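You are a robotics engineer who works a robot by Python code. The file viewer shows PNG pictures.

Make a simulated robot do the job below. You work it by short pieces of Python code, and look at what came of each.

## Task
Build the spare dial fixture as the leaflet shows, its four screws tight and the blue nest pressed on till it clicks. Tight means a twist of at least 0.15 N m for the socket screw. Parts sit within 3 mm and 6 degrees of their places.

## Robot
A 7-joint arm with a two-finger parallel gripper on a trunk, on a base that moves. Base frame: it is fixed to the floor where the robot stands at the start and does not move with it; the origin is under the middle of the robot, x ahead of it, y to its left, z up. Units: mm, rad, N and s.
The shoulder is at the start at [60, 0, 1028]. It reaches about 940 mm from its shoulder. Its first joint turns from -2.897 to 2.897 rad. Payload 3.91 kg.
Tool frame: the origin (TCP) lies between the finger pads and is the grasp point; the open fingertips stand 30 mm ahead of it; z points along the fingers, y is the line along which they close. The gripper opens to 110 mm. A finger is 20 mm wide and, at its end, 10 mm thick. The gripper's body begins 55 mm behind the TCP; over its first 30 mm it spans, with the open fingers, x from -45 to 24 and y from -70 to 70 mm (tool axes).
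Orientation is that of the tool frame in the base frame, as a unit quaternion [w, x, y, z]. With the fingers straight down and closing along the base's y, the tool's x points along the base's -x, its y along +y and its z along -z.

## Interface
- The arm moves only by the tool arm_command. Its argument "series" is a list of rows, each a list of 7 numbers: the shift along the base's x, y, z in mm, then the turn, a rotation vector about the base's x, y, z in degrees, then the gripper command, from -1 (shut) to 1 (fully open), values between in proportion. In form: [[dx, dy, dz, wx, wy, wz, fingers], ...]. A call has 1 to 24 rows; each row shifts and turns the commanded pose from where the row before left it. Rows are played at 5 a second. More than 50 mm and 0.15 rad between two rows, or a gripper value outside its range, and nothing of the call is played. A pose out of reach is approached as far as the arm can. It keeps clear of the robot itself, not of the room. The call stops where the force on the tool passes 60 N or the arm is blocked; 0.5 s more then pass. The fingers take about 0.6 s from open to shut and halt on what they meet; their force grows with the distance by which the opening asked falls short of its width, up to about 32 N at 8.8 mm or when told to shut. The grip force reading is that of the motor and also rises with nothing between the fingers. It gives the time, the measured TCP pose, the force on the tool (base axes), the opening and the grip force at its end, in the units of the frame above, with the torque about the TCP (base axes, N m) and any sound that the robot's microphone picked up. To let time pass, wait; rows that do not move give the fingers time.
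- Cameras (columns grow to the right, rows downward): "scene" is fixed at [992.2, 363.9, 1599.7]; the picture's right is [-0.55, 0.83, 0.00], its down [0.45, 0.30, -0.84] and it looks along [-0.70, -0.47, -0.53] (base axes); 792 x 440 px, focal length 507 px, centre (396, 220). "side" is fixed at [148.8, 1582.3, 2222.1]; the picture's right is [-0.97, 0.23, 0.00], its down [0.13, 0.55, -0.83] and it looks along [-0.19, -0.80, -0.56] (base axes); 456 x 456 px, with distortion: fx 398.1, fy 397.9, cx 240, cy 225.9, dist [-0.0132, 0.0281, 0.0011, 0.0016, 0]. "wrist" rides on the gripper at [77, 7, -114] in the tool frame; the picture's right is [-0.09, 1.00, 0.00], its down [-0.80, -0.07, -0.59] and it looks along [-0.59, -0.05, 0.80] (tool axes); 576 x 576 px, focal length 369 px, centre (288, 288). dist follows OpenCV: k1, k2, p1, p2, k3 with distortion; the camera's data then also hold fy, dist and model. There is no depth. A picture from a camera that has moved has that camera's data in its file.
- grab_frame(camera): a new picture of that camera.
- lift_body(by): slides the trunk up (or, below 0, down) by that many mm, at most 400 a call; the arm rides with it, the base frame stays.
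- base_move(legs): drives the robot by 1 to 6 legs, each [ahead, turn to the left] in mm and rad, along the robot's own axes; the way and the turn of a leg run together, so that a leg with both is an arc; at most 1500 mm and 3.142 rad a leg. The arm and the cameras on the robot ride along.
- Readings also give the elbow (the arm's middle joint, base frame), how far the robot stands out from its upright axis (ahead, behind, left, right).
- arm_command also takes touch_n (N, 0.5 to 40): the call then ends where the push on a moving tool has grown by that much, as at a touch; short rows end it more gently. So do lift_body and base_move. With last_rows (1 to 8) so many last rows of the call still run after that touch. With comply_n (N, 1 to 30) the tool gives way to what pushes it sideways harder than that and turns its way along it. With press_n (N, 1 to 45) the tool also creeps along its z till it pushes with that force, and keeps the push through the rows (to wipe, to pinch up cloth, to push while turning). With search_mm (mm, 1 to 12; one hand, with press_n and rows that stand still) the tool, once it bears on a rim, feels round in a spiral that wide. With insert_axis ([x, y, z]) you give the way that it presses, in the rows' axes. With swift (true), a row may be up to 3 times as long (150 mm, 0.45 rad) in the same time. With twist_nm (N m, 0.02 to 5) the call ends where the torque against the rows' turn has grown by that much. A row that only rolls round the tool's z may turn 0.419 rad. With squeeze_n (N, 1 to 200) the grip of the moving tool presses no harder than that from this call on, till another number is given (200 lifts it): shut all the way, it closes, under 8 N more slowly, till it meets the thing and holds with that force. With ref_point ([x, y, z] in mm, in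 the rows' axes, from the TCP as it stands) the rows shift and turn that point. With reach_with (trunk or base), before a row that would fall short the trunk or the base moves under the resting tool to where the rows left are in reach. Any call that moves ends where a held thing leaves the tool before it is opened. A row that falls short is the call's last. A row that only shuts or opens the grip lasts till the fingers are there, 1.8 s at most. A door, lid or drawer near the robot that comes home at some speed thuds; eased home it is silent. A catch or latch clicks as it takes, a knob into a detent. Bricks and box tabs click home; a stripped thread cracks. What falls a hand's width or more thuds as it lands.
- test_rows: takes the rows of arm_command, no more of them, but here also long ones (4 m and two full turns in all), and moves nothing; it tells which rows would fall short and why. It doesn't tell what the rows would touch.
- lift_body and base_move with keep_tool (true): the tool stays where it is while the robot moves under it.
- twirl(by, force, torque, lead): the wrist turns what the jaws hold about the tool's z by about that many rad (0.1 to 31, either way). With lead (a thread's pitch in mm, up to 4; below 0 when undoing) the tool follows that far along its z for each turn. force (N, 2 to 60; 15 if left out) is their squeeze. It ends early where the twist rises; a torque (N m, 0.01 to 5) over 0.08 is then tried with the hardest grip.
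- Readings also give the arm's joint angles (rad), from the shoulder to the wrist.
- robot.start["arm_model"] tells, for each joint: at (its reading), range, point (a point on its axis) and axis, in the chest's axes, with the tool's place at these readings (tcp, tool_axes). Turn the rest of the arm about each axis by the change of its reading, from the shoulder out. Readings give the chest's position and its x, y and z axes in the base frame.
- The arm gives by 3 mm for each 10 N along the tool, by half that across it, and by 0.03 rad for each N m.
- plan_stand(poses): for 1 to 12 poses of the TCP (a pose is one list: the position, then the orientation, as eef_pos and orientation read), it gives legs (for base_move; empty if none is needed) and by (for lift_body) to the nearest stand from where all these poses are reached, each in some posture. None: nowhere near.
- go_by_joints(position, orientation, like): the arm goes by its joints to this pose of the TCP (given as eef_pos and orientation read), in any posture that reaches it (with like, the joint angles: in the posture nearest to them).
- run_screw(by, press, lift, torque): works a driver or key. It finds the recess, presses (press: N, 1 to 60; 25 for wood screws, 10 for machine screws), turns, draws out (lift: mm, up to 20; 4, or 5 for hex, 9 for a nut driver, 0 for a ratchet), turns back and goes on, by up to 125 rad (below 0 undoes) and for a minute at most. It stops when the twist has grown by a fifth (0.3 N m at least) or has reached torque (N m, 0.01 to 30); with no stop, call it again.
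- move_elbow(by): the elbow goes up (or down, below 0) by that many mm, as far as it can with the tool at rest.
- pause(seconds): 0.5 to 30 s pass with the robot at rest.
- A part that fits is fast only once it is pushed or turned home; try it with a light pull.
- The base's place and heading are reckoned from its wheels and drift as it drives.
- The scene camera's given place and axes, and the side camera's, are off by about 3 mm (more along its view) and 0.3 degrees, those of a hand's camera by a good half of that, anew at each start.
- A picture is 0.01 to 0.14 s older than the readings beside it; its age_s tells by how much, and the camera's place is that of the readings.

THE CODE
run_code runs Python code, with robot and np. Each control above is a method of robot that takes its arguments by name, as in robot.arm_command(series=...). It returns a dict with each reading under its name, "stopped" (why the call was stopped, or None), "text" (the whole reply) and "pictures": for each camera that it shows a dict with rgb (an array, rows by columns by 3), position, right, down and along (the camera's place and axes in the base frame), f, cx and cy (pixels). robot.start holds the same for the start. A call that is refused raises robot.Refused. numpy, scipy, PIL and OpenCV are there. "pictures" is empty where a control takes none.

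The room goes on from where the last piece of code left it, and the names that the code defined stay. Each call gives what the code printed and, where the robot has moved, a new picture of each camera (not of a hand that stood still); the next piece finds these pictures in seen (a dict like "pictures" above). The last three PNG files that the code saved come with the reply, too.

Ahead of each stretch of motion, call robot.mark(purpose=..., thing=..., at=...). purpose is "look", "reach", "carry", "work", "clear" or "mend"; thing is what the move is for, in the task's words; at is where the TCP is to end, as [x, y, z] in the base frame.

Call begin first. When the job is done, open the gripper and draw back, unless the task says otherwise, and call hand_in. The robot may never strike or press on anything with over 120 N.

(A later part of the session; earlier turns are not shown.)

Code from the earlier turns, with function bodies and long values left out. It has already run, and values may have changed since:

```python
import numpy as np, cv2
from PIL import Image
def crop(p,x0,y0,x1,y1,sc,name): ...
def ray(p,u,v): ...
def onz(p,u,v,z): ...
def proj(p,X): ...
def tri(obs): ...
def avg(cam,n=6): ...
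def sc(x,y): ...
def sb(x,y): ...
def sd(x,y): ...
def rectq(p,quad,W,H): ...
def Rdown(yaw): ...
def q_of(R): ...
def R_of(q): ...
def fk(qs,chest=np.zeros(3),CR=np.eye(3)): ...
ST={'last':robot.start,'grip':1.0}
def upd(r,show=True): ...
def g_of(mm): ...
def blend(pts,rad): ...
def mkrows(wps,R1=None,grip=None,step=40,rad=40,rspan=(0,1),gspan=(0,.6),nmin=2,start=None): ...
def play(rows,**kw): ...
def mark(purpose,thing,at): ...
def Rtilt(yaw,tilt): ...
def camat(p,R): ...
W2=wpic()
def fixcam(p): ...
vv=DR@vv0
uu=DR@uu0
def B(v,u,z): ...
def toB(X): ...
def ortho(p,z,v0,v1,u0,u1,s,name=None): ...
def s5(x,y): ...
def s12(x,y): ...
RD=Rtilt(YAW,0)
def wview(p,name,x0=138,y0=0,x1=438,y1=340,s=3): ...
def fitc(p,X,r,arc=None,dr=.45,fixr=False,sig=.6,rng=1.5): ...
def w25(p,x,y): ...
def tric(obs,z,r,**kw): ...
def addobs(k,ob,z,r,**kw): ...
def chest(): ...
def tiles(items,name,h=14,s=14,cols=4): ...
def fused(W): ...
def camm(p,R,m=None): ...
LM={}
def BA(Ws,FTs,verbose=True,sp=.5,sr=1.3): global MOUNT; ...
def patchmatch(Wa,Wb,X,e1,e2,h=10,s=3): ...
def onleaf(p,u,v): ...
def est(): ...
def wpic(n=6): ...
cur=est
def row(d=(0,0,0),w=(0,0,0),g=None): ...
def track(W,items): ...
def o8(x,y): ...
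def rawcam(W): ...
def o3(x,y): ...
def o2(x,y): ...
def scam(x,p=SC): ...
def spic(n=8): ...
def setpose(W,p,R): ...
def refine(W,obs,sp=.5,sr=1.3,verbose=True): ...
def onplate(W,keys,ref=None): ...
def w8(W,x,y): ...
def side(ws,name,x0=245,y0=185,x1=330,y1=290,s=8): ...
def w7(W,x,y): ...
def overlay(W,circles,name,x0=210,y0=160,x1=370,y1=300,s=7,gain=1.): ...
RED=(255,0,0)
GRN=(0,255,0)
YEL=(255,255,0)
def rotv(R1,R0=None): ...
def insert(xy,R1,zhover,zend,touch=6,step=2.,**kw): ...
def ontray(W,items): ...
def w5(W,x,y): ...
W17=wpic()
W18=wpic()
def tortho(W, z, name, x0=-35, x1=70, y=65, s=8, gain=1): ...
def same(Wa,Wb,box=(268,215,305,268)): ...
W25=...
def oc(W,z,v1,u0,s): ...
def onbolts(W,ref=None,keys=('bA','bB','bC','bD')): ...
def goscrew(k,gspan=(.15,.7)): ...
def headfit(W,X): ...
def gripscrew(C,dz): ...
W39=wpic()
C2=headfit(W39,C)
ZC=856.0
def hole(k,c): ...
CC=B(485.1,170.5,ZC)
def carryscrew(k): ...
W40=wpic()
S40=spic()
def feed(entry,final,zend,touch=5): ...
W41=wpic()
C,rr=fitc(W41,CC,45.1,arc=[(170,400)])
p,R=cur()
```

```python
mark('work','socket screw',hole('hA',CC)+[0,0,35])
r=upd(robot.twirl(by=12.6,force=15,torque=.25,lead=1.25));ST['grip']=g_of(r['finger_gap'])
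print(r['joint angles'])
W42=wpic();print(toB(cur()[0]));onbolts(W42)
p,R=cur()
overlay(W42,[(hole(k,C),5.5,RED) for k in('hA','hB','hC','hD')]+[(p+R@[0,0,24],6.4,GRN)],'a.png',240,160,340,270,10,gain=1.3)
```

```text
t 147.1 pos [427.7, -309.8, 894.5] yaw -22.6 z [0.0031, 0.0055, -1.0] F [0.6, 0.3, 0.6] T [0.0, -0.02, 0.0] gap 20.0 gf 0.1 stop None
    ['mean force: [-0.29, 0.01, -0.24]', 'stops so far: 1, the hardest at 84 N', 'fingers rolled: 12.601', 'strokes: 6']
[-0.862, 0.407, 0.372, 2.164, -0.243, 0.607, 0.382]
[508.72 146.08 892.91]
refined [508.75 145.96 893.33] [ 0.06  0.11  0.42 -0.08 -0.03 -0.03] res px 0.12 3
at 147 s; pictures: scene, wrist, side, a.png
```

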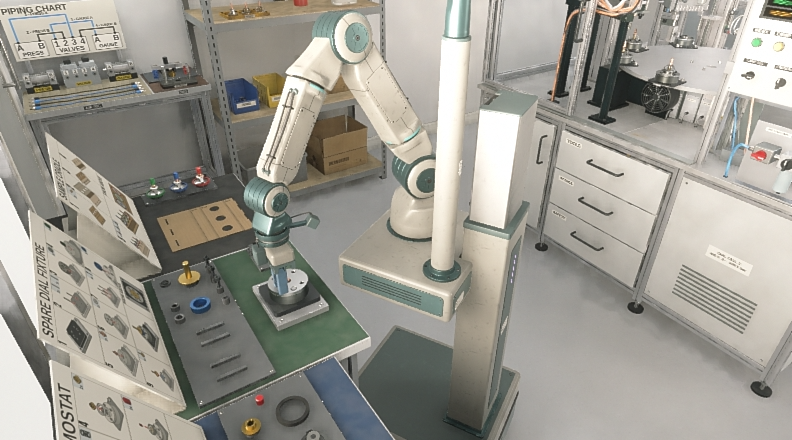

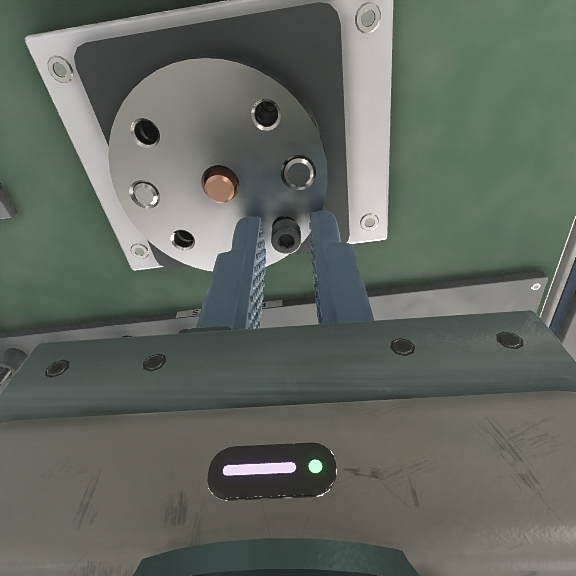

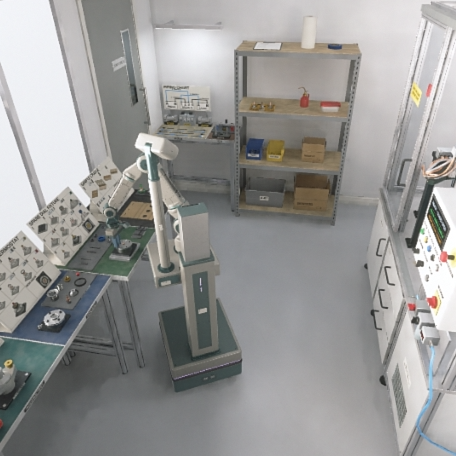

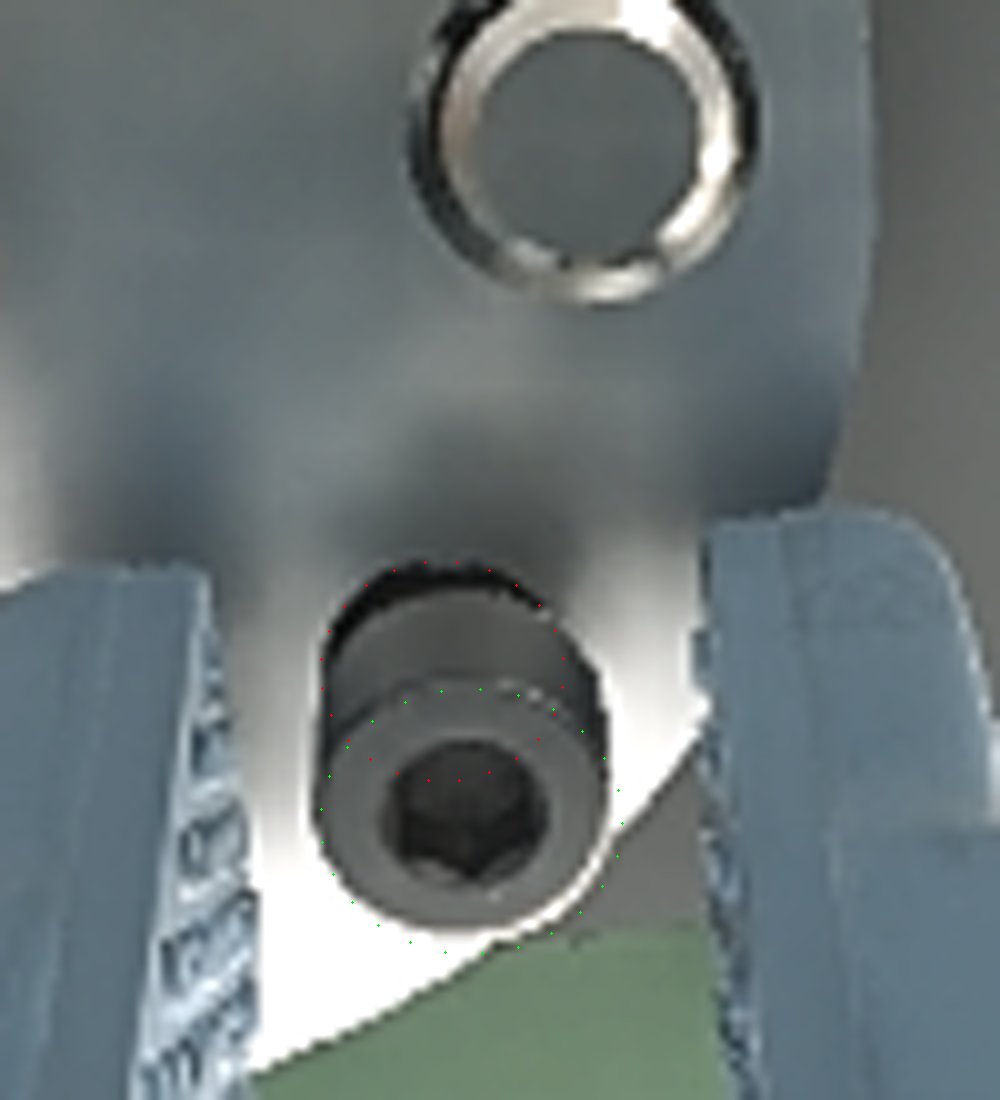

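```python
r=upd(robot.twirl(by=31,force=15,torque=.25,lead=.55));ST['grip']=g_of(r['finger_gap'])
print(r['joint angles'])
W43=wpic();print(toB(cur()[0]));onbolts(W43)
p,R=cur()
HA=B(508.6,146.3,864)
overlay(W43,[(HA,6.4,GRN),(HA-[0,0,8],6.5,RED)],'a.png',240,160,340,270,10,gain=1.3)
```

```text
t 200.4 pos [427.9, -308.6, 888.9] yaw -34.6 z [-0.0065, 0.0062, -1.0] F [-0.4, -0.8, 1.0] T [-0.01, 0.0, 0.01] gap 20.0 gf 0.1 stop it turns too hard, or the strokes slip, at about 0.15 N m
    ['mean force: [-0.57, -0.25, 0.8]', 'stops so far: 1, the hardest at 84 N', 'fingers rolled: 18.85', 'strokes: 10', 'stopped: it turns too hard, or the strokes slip, at about 0.15 N m']
[-0.925, 0.41, 0.298, 2.161, -0.201, 0.602, 0.552]
[508.58 146.   888.82]
refined [508.6  145.98 889.1 ] [ 0.04  0.01  0.28 -0.12  0.17  0.42] res px 0.11 2
at 200 s; pictures: scene, wrist, side, a.png
```

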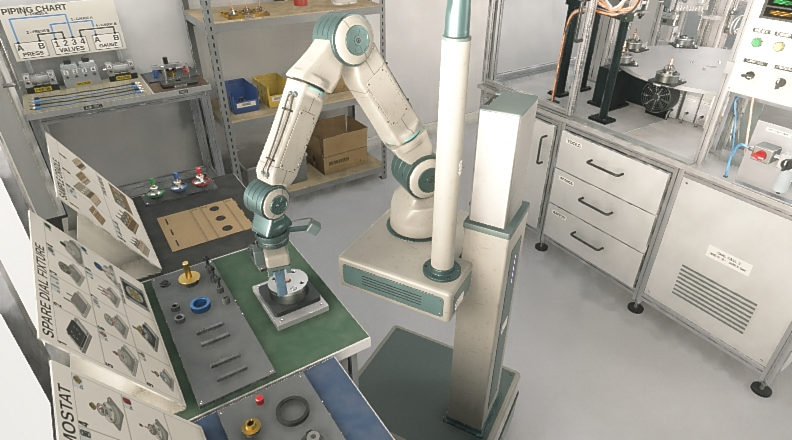

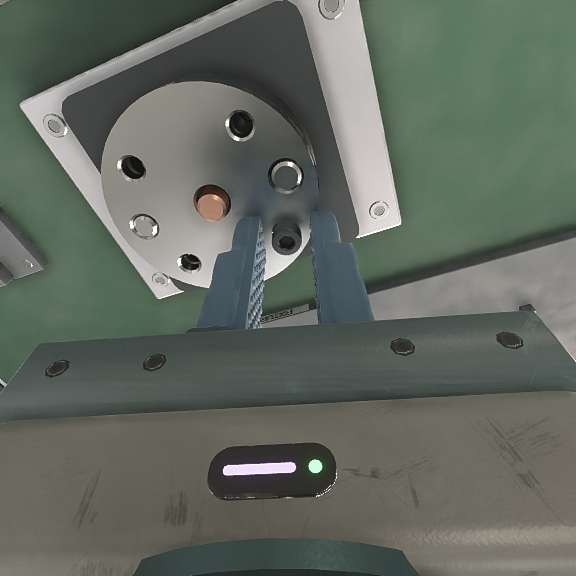

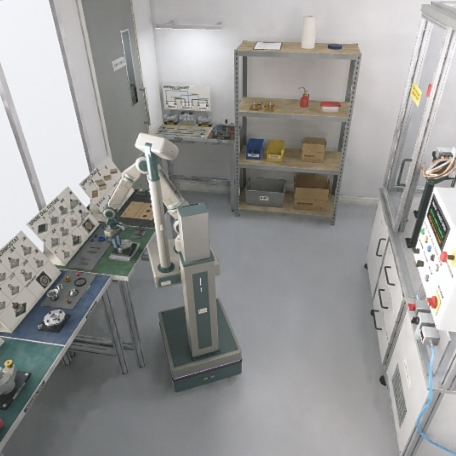

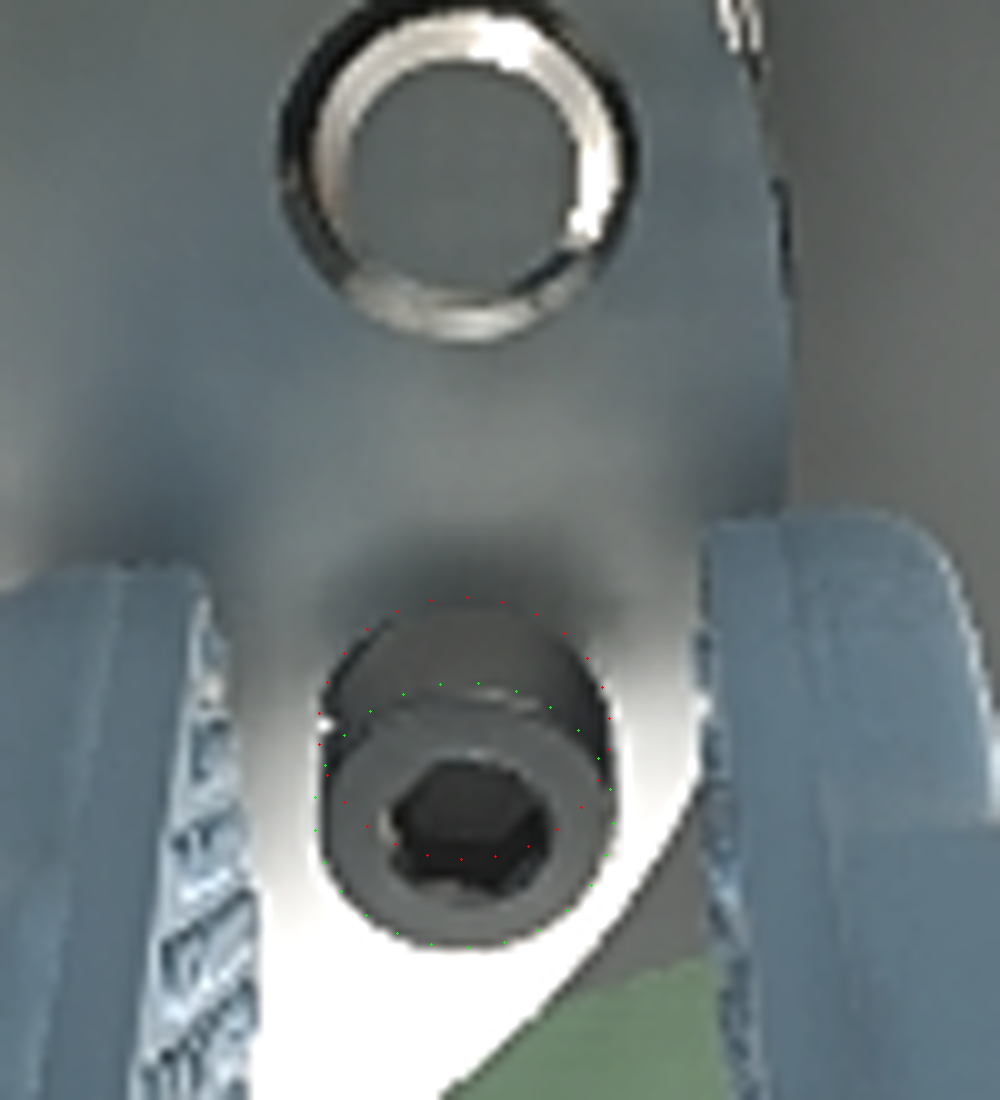

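```python
def yawnow(): R=cur()[1];return np.degrees(np.arctan2(-R[1,0],-R[0,0]))
def windback(ang,tg=None,gap=21):
    # open fingers, roll back (counter-clockwise from above), squaring the hand on the way
    n=int(np.ceil(ang/.40));rows=[]
    if tg is not None: rows.append(row(np.array(tg)-cur()[0],rotv(Rtilt(yawnow(),0)),g_of(gap)))
    rows+=[row(w=(0,0,np.degrees(ang/n)),g=g_of(gap)) for i in range(n)]
    return rows+[row(g=g_of(gap)),row(g=-1)]
def turn(ang,step=.2,twist=.22,pitch=1.25):
    n=int(np.ceil(ang/step));a=ang/n
    r=play([row((0,0,-pitch*a/2/np.pi),(0,0,-np.degrees(a)),-1) for i in range(n)],twist_nm=twist);print('   q',r['joint angles'],toB(cur()[0]));return r
mark('work','socket screw',B(508.6,146.2,890.5))
rows=windback(2.0,B(508.6,146.2,891.2))
try:
    r=play(rows,squeeze_n=200);print(r['joint angles'],toB(cur()[0]))
    W44=wpic()
    if not r['stopped']: r=turn(4.0)
    W45=wpic();side([W44,W45],'a.png',245,195,330,275,8)
except robot.Refused as e: print(e)
```

```text
t 202.6 pos [426.4, -309.3, 891.8] yaw 80.3 z [-0.0028, 0.0002, -1.0] F [-1.7, -0.5, -0.1] T [-0.02, -0.05, 0.05] gap 12.0 gf 32.4 stop None
    ['mean force: [0.17, -0.11, -0.28]', "joints allow a turn about the tool's z of: [5.236, -2.443]", 'stops so far: 1, the hardest at 84 N']
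[-0.527, 0.515, 0.787, 2.162, -0.579, 0.688, -1.11] [507.84 146.25 890.31]
t 208.2 pos [426.2, -309.4, 892.0] yaw -148.9 z [0.0011, -0.0039, -1.0] F [0.4, 0.2, 0.3] T [0.0, 0.04, 0.12] gap 11.9 gf 32.3 stop None
    ["joints allow a turn about the tool's z of: [1.222, -6.283]", 'stops so far: 1, the hardest at 84 N']
   q [-1.347, 0.394, -0.192, 2.166, 0.131, 0.592, 2.243] [507.54 147.08 890.62]
at 208 s; pictures: scene, wrist, side, a.png
```

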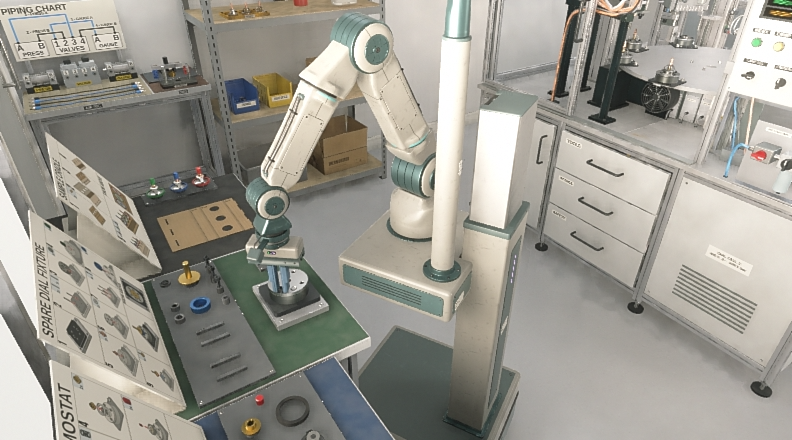

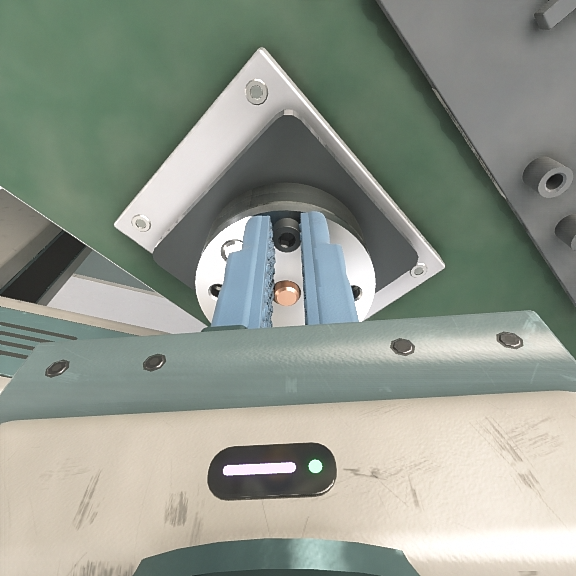

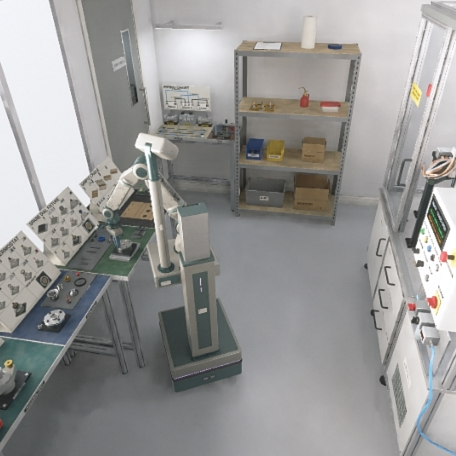

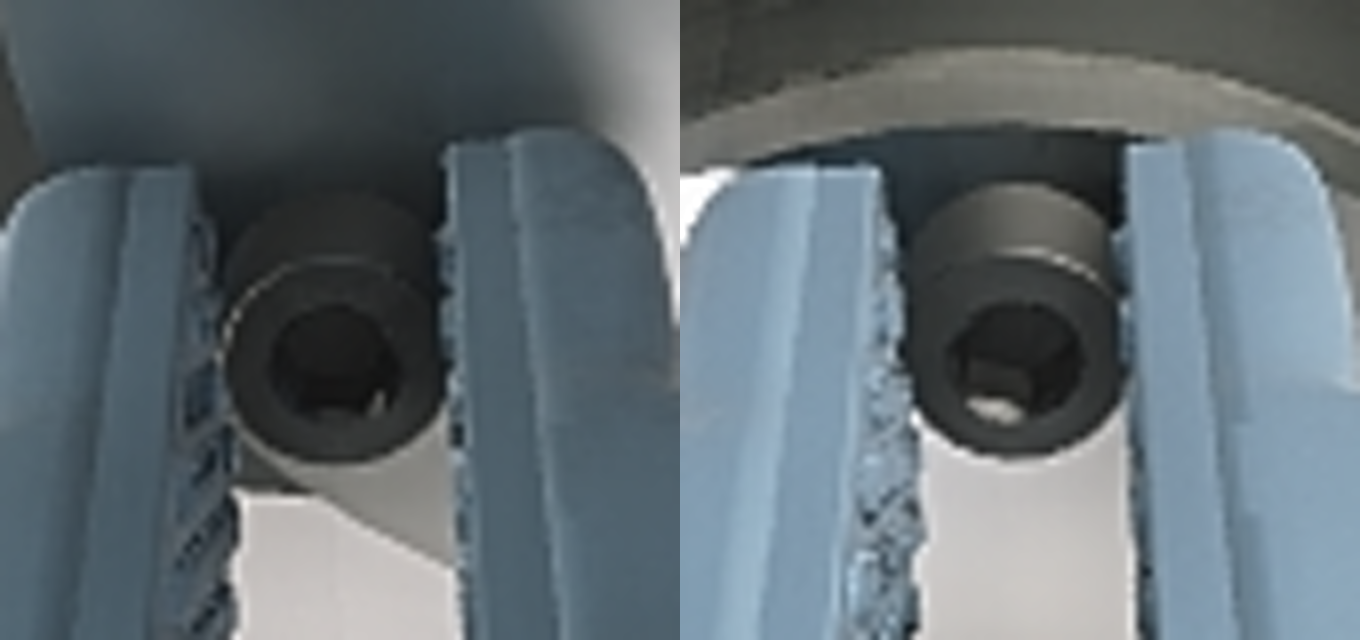

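```python
ims=[]
for W in(W44,W45): onbolts(W)
for W in(W42,W43,W44,W45):
    Wg=dict(W,rgb=(255*(W['rgb']/255.)**.6).astype(np.uint8));ims.append(ortho(Wg,864.3,496.5,520.5,134.3,158.3,16))
Image.fromarray(np.hstack(ims)).save('a.png')
X,e=tri([(W43,240+469/10-.5,160+829/10-.5),(W44,245+336/8-.5,195+363/8-.5),(W45,245+(1016-680)/8-.5,195+362/8-.5)]);print(toB(X),e)
def gam(W,g=.6): return dict(W,rgb=(255*(W['rgb']/255.)**g).astype(np.uint8))
side([gam(W17),gam(W18),gam(W25)],'b.png',0,150,56,220,9)
crop(np.rot90(gam(W2)['rgb'][95:195,75:235],2),0,0,160,100,9,'c.png')
```

```text
no bolts
no bolts
[508.17 146.51 865.47] [0.56, 0.33, 0.32]
at 208 s; pictures: a.png, b.png, c.png
```

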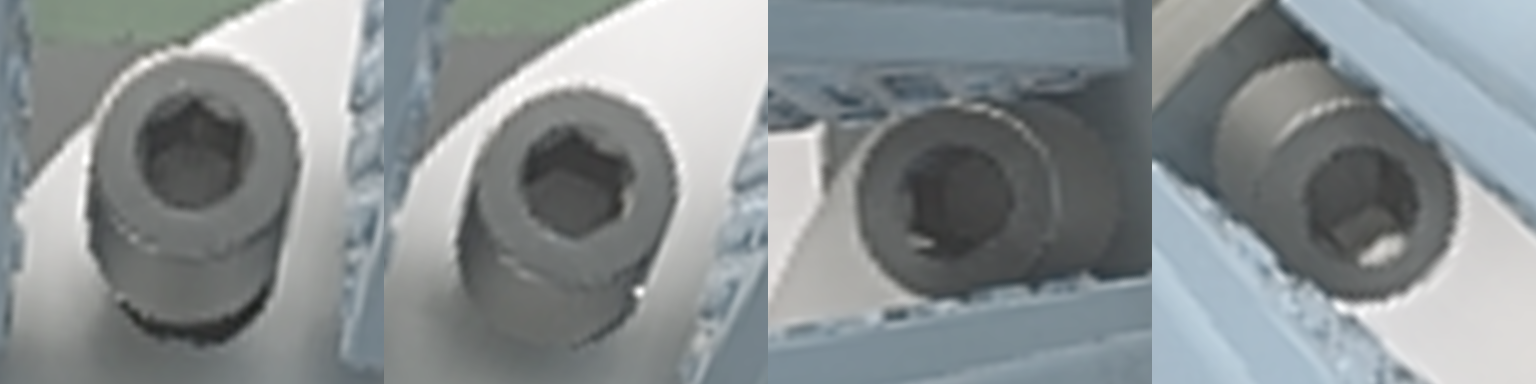

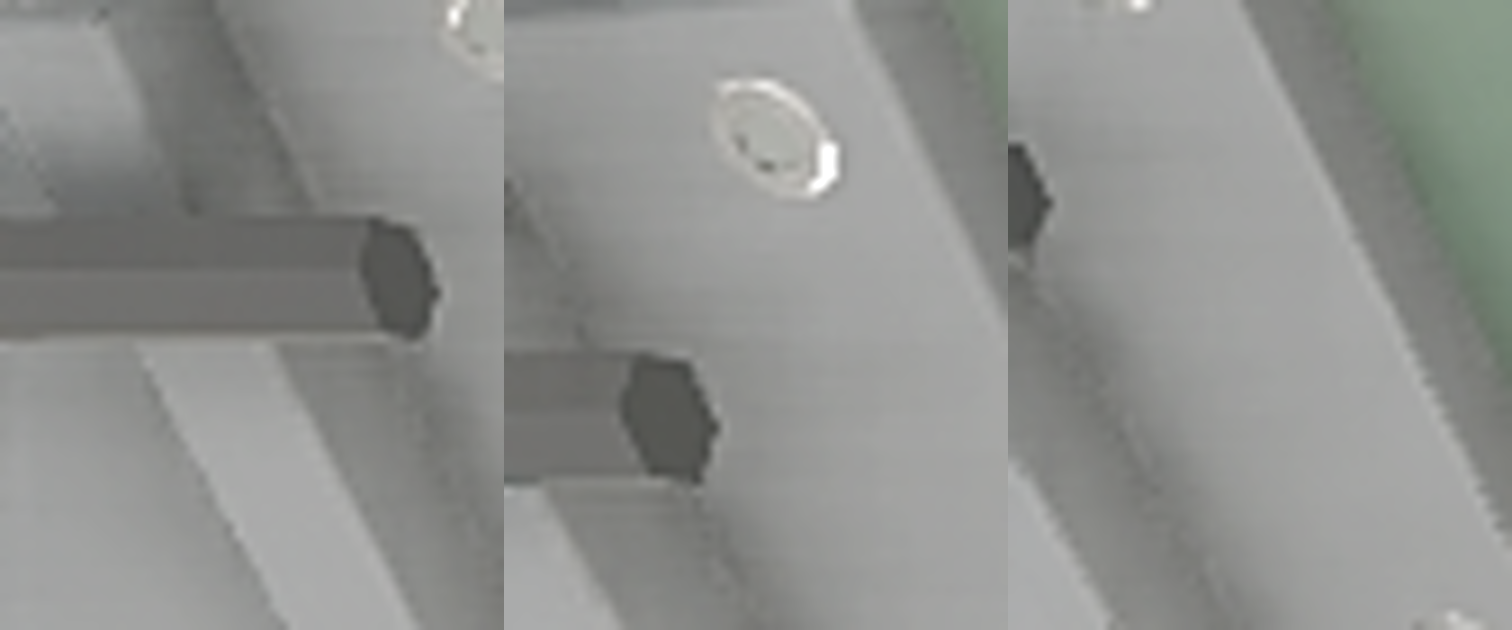

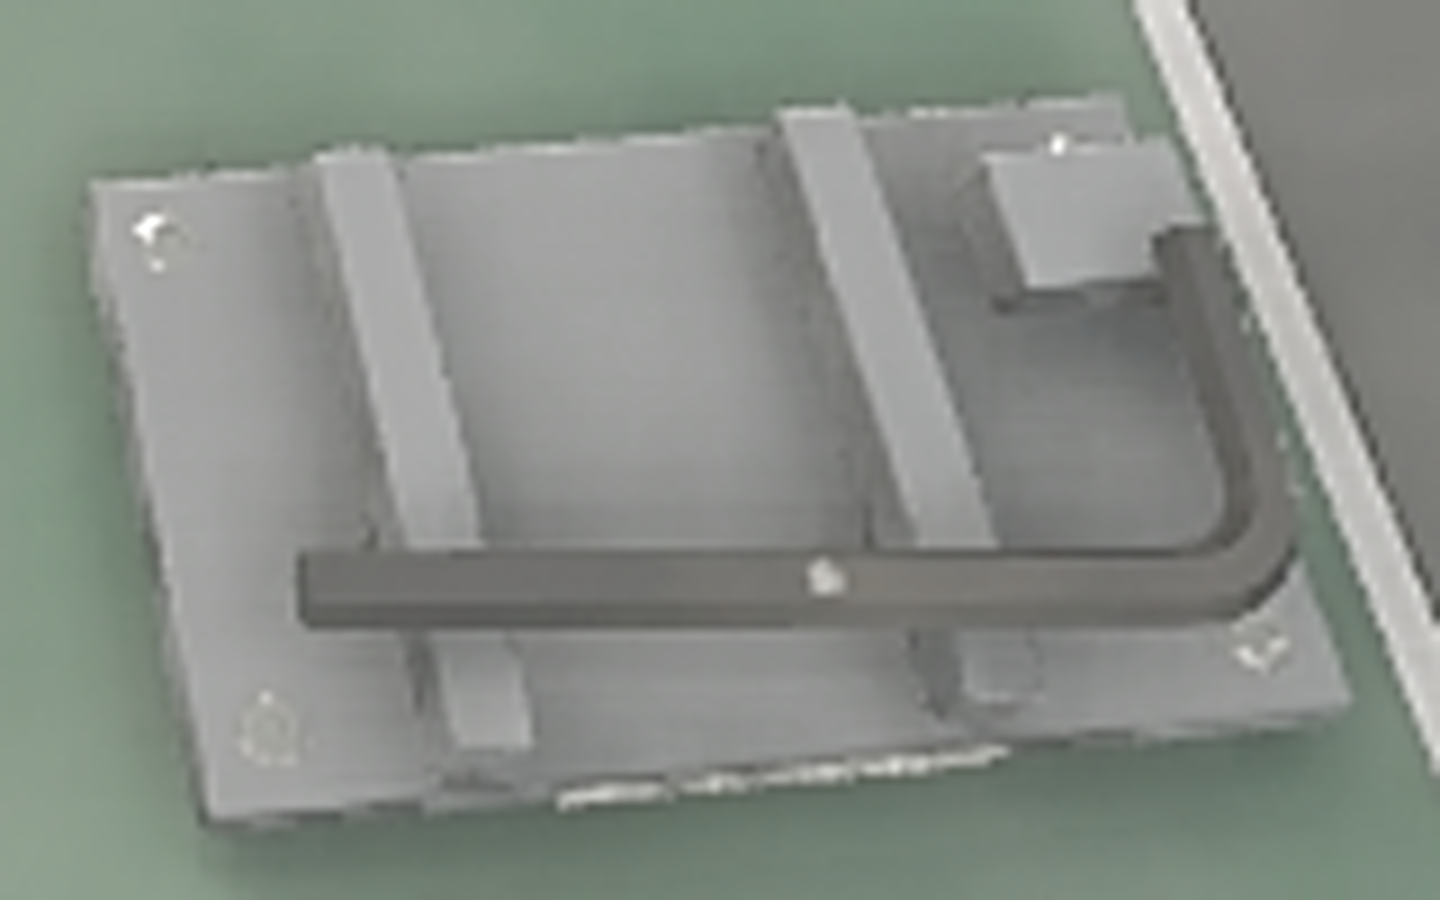

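```python
OC={}
for n,W in(('a',W43),('b',W44),('c',W45)):
    ortho(gam(W,.75),856,420,550,100,240,8,n+'.png');OC[n]=oc(W,856,550,100,8)
```

```text
at 208 s; pictures: a.png, b.png, c.png
```

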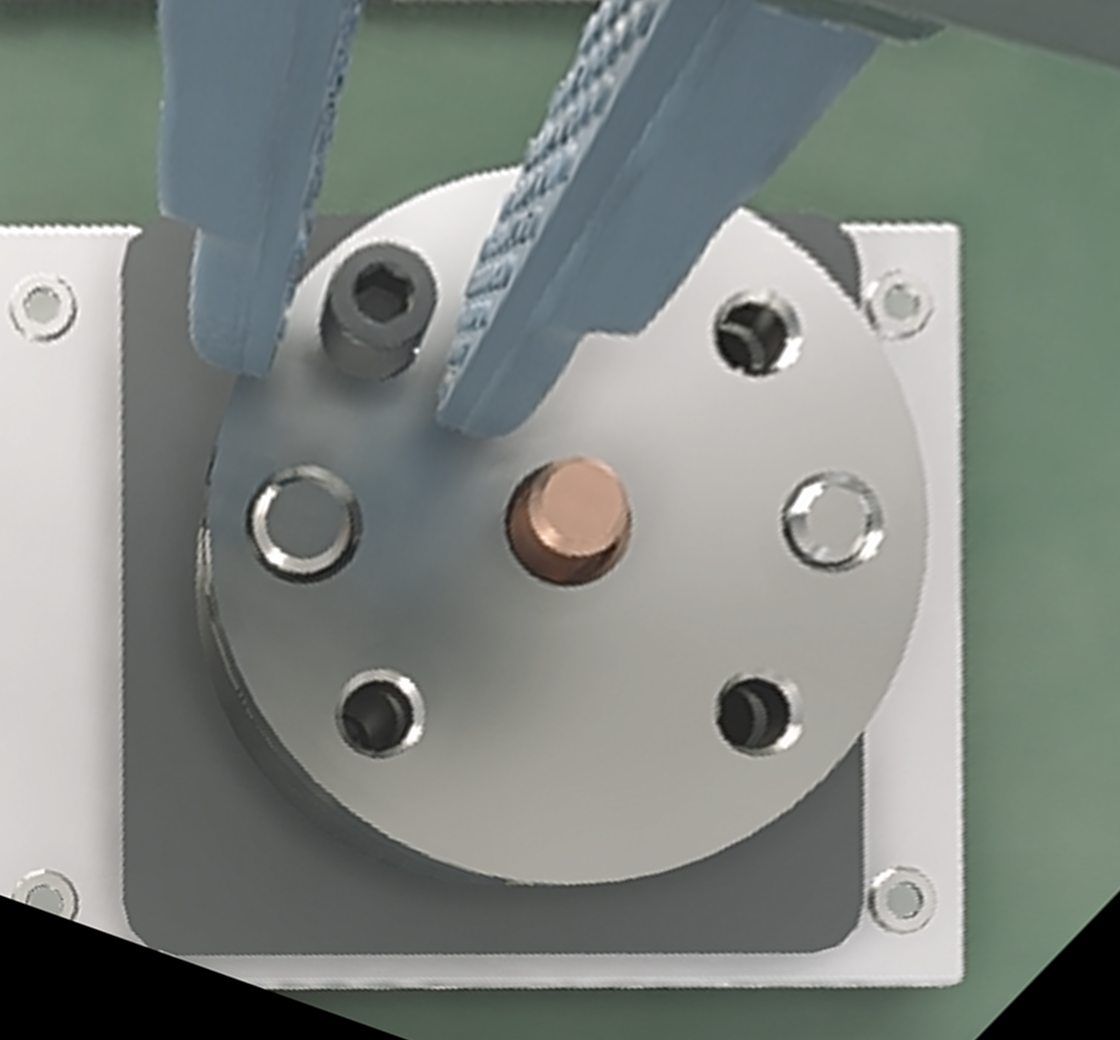

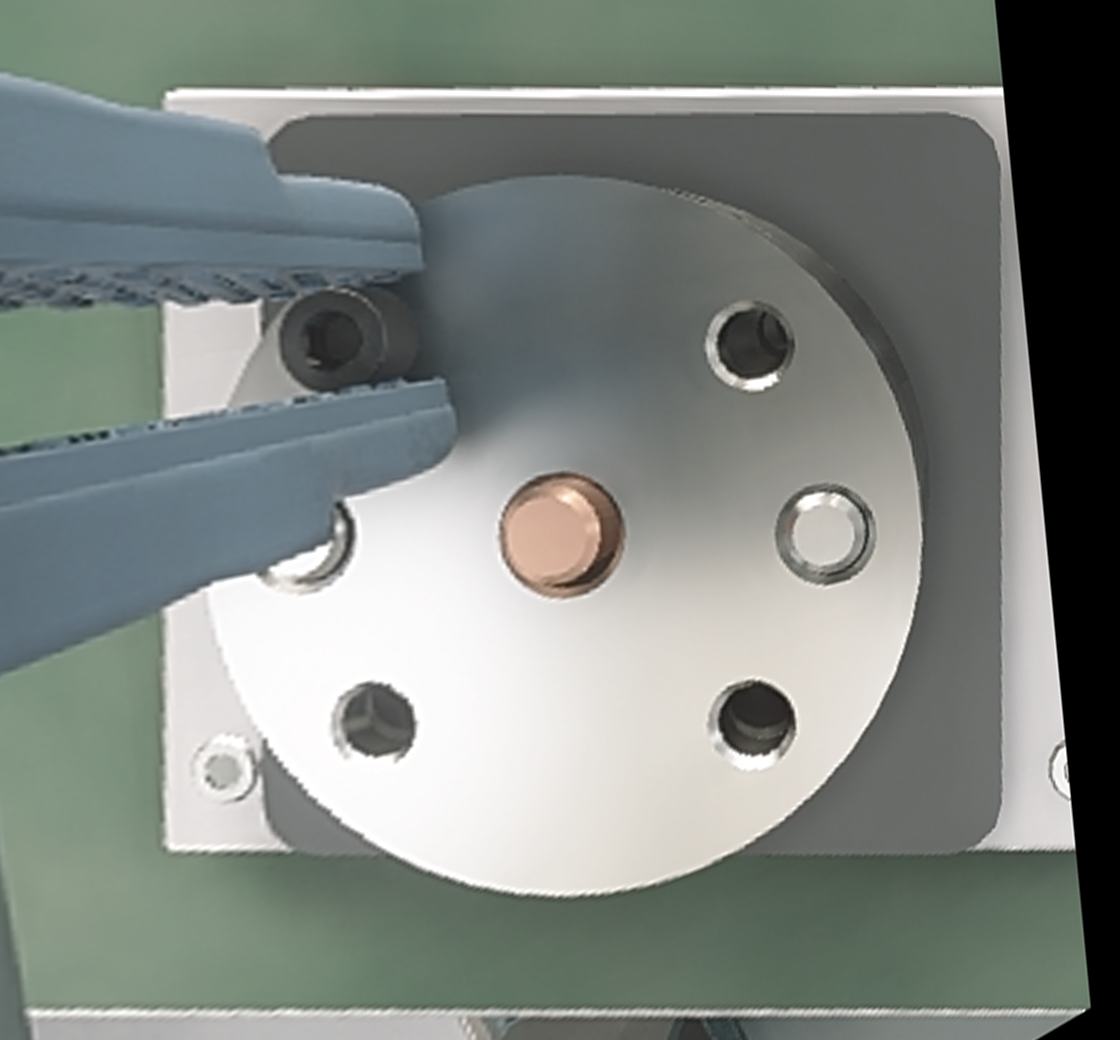

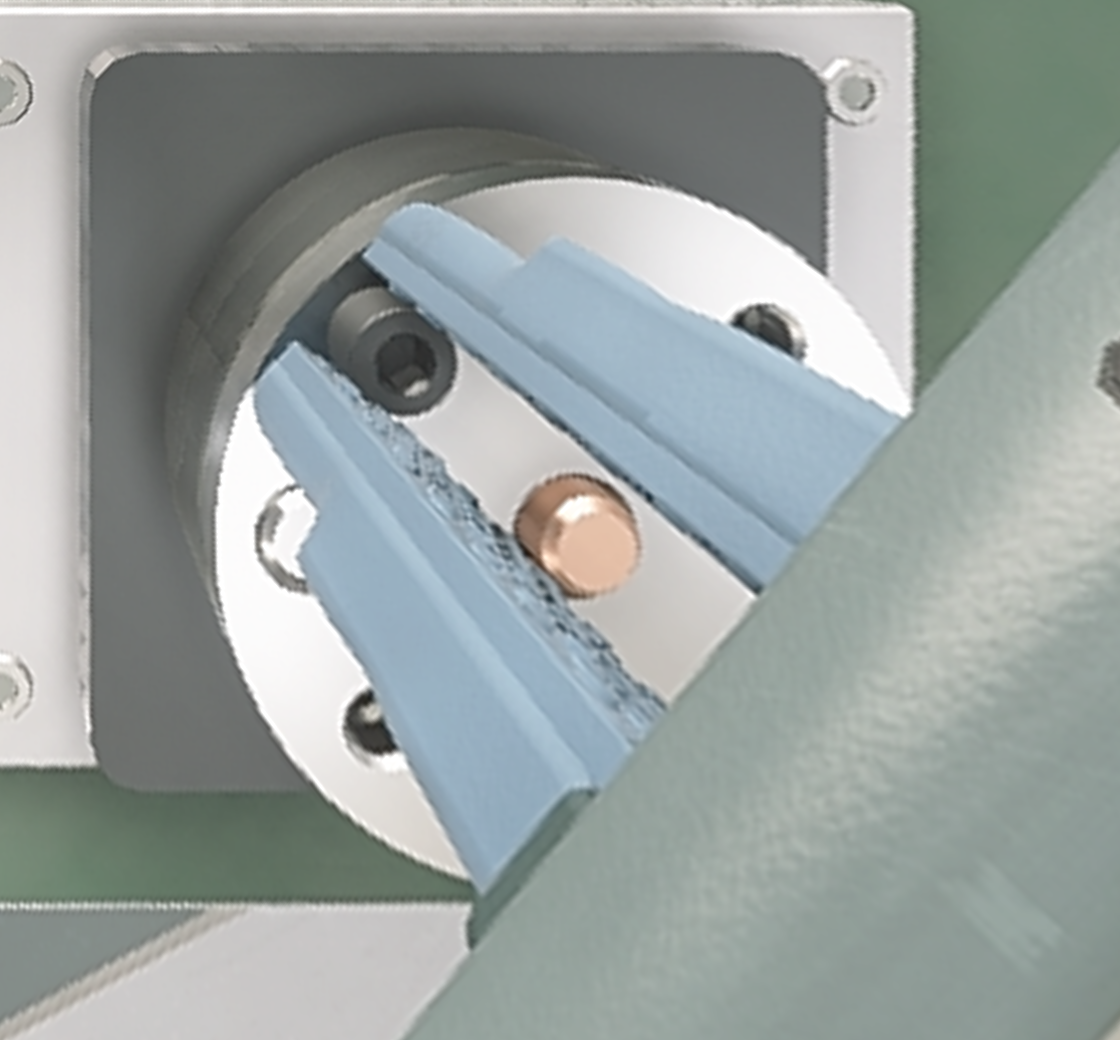

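```python
mark('clear','socket screw',cur()[0]+[0,0,20])
r=play([row(g=g_of(22))])
def goscrew(k):
    p0=cur()[0];tg=LM[k]+[0,0,39]
    mark('reach','socket screw',LM[k]+[0,0,25.8])
    return play(mkrows([[*p0[:2],916],[*tg[:2],912],tg],RD,grip=g_of(26),step=34,rad=14,rspan=(.09,.92),gspan=(.2,.21)))
r=goscrew('s2')
W46=wpic();print(toB(cur()[0]),r['joint angles'])
ontray(W46,[('bflange',24.9)])
C=headfit(W46,LM['s2']);print(toB(C))
overlay(W46,[(C,6.4,RED),(C,3.5,RED),(LM['s3'],6.4,GRN),(np.r_[C[:2],821],7.8,YEL)],'a.png',170,160,370,280,6,gain=1.5)
```

```text
t 208.7 pos [426.4, -309.3, 891.8] yaw -148.9 z [0.0011, -0.0039, -1.0] F [0.5, -0.4, -0.8] T [0.02, -0.01, -0.01] gap 21.8 gf 0.1 stop None
    ['mean force: [0.28, 0.08, -0.01]', "joints allow a turn about the tool's z of: [1.222, -6.283]", 'stops so far: 1, the hardest at 84 N']
t 213.2 pos [480.1, -472.8, 889.2] yaw -20.5 z [-0.0004, -0.002, -1.0] F [0.3, 1.0, 0.4] T [0.01, 0.05, 0.02] gap 25.5 gf 0.1 stop None
    ["joints allow a turn about the tool's z of: [4.014, -3.665]", 'stops so far: 1, the hardest at 84 N']
[613.96 281.13 889.84] [-0.686, 0.614, 0.281, 1.778, -0.232, 0.78, 0.021]
refined [614.03 281.01 889.83] [ 0.11  0.09 -0.    0.04 -0.05  0.08] res px 0.04 1
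[613.58 280.86 851.4 ]
at 213 s; pictures: scene, wrist, side, a.png
```

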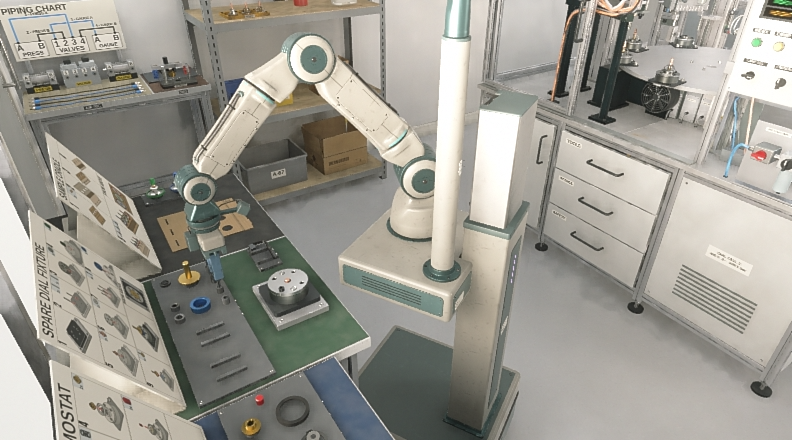

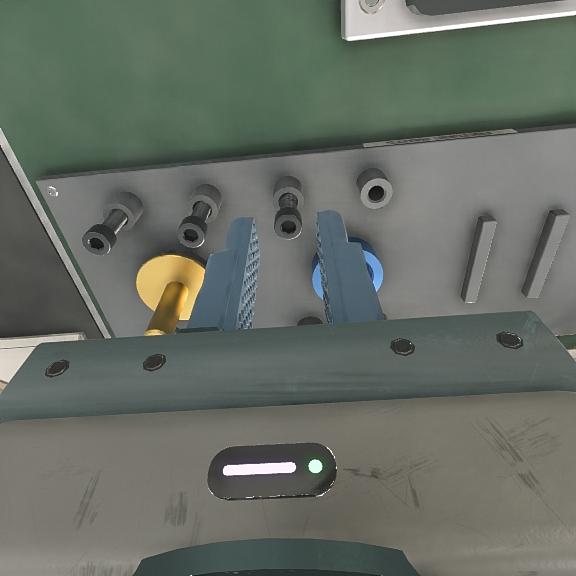

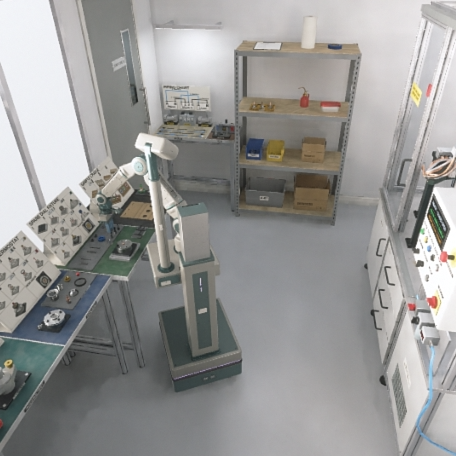

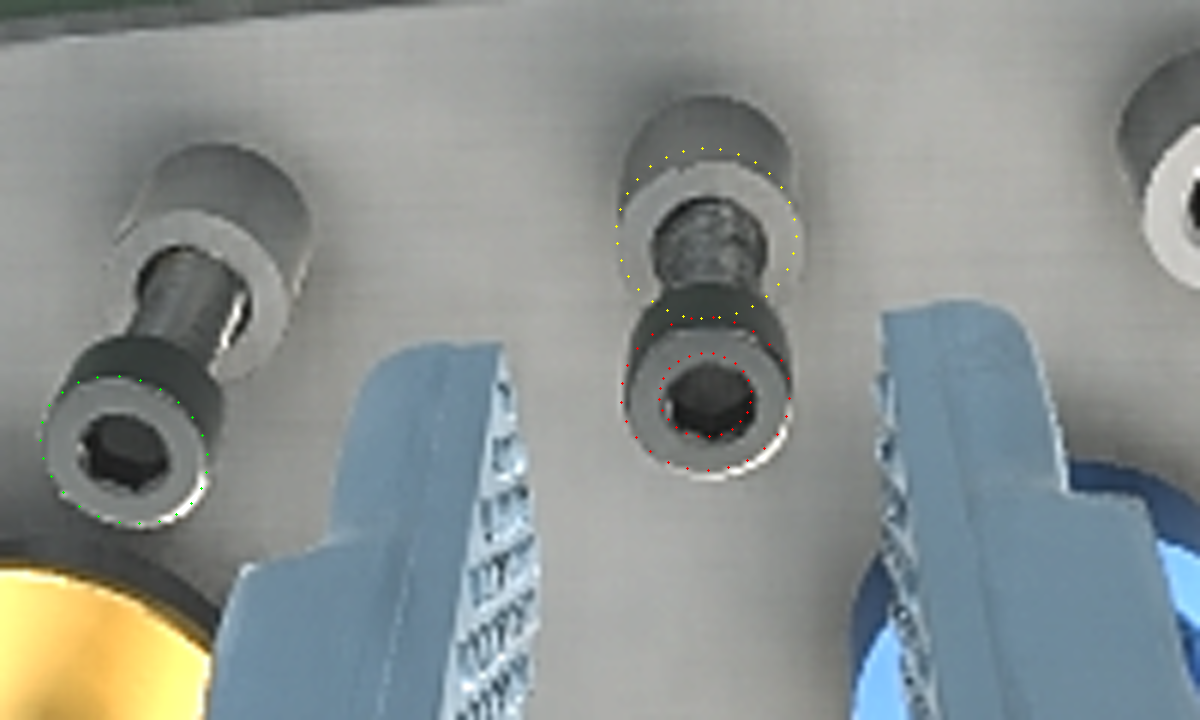

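```python
def headfit(W,X):
    C,rr=fitc(W,X,3.3,rng=1.5,fixr=True,dr=.6);return C
C=headfit(W46,LM['s2']);print(toB(C),toB(onz(W46,170+711/6-.5,160+402/6-.5,851.4)))
r=gripscrew(C,25.4)
W47=wpic();ontray(W47,[('bflange',24.9)]);p,R=cur();HT=R.T@(headfit(W47,C)-p);print('in tool',R.T@(C-p),HT)
CC=B(484.8,170.8,ZC)
def carryscrew(k):
    p0=cur()[0];tg=hole(k,CC)+[0,0,79];mark('carry','socket screw',hole(k,CC)+[0,0,41])
    return play(mkrows([[*p0[:2],949],[*tg[:2],949],tg],RD,step=22,rad=22,rspan=(.3,.9)))
def hoverview(k,name='a.png'):
    W=wpic();print(toB(cur()[0]));onbolts(W)
    C,rr=fitc(W,CC,45.1,fixr=True);print('cover',toB(C))
    p,R=cur();print('hole in tool',R.T@(hole(k,C)-p),toB(hole(k,C)),'tilt',R[:,2]@vv,R[:,2]@uu)
    overlay(W,[(hole(j,C),5.5,RED) for j in('hA','hB','hC','hD')]+[(p+R@HT,6.4,GRN),(p+R@(HT+[0,0,46.5]),3.7,GRN)],name,240,160,340,270,9,gain=1.3);return W,C
if 11<r['finger_gap']<13.5 and not r['stopped']:
    r=carryscrew('hC');W48,C=hoverview('hC')
```

```text
[614.29 280.44 851.4 ] [614.14 280.5  851.4 ]
t 215.9 pos [480.6, -472.4, 876.9] yaw -19.9 z [0.005, 0.0052, -1.0] F [0.4, 0.3, 0.1] T [0.01, -0.03, 0.03] gap 11.7 gf 12.9 stop None
    ['mean force: [-0.04, -0.01, 0.43]', "joints allow a turn about the tool's z of: [4.014, -3.665]", 'stops so far: 1, the hardest at 84 N']
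refined [614.5  280.08 876.88] [ 0.14 -0.43  0.38 -0.37 -0.11  0.02] res px 0.13 1
in tool [ 0.28 -0.49 25.47] [ 0.54  0.12 25.48]
t 219.0 pos [365.5, -339.0, 935.3] yaw -19.8 z [-0.0003, -0.002, -1.0] F [0.0, -0.4, -0.5] T [0.01, 0.0, 0.01] gap 11.7 gf 12.9 stop None
    ["joints allow a turn about the tool's z of: [3.142, -4.189]", 'stops so far: 1, the hardest at 84 N']
[460.08 194.6  935.19]
refined [460.16 194.29 935.6 ] [ 0.18  0.27  0.41  0.24 -0.16  0.56] res px 0.18 3
cover [484.72 170.65 856.  ]
hole in tool [-0.77 -0.25 79.6 ] [461.06 194.52 856.  ] tilt 0.0016438828832154443 -0.00021170738629941563
at 219 s; pictures: scene, wrist, side, a.png
```

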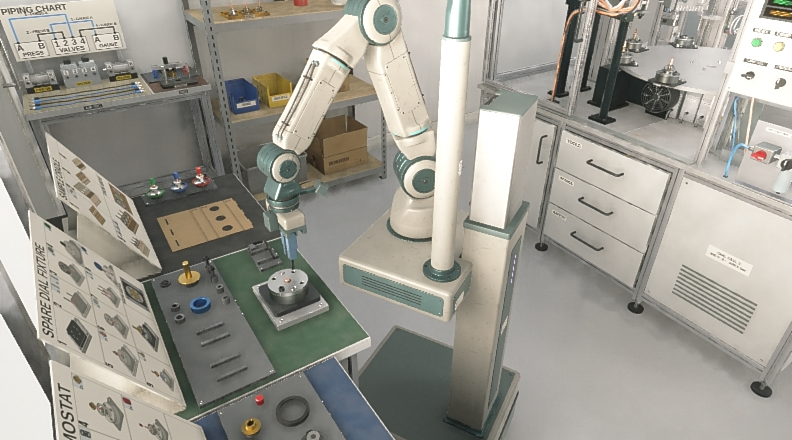

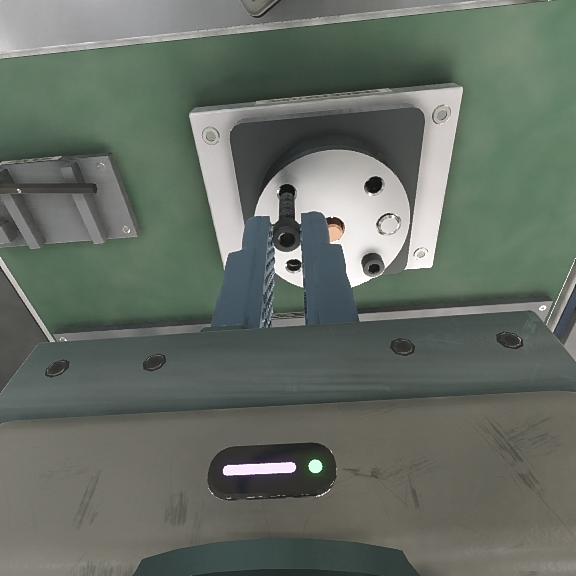

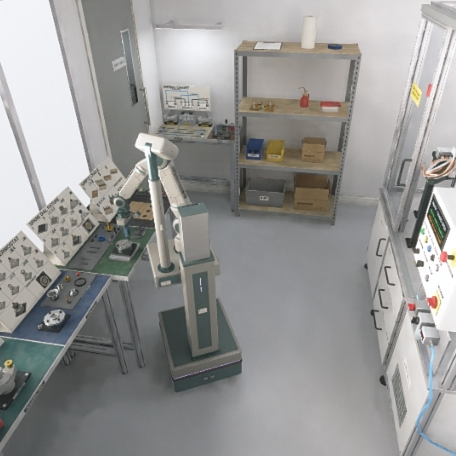

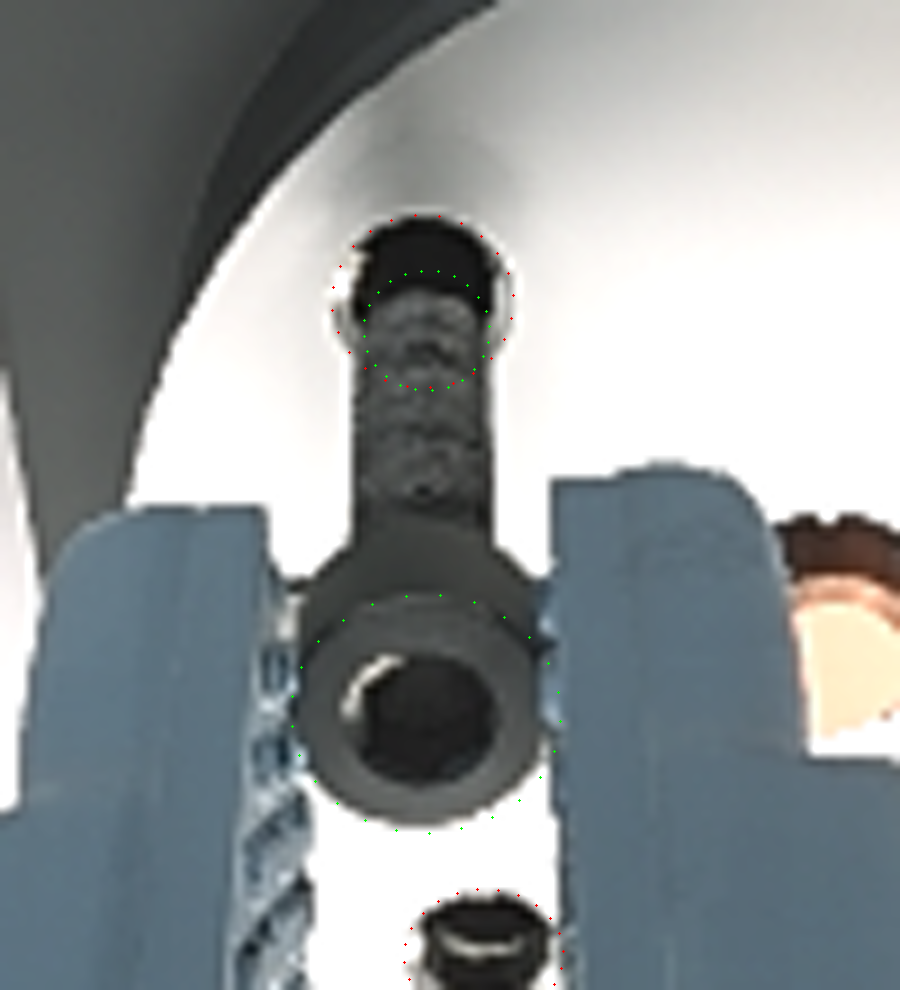

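```python
r=feed(B(461.2,194.4,0),B(462.3,194.1,0),893.0)
def downview(k,name='a.png'):
    W=wpic();onbolts(W);p,R=cur();print('thread axis in tool',R.T@(np.r_[LM[k][:2],p[2]-28]-p),'tilt',R[:,2]@vv,R[:,2]@uu)
    overlay(W,[(hole(k,CC),5.5,RED),(p+R@HT,6.4,GRN)],name,240,160,340,270,8,gain=1.3);return W
W49=downview('hC')
```

```text
t 223.7 pos [369.0, -337.2, 898.1] yaw -20.3 z [-0.0063, -0.0009, -1.0] F [1.6, 2.2, 0.5] T [0.05, -0.02, -0.04] gap 11.7 gf 13.2 stop stopped in row 21: the force on the tool changed by as much as was asked; the commanded pose now lies on the row's line, as far along as the tool got
    ["joints allow a turn about the tool's z of: [3.665, -4.189]", 'stops so far: 1, the hardest at 84 N', "stopped in row 21: the force on the tool changed by as much as was asked; the commanded pose now lies on the row's line, as far along as the tool got"]
   B [462.07 193.12 896.7 ] Fvu [ 0.7 -2.6  0.5]
refined [462.75 193.55 897.53] [ 0.34 -0.14  0.6   0.09 -0.43 -0.21] res px 0.28 3
thread axis in tool [ 0.22 -0.46 28.  ] tilt -0.004779961380576074 0.003627032832980018
at 224 s; pictures: scene, wrist, side, a.png
```

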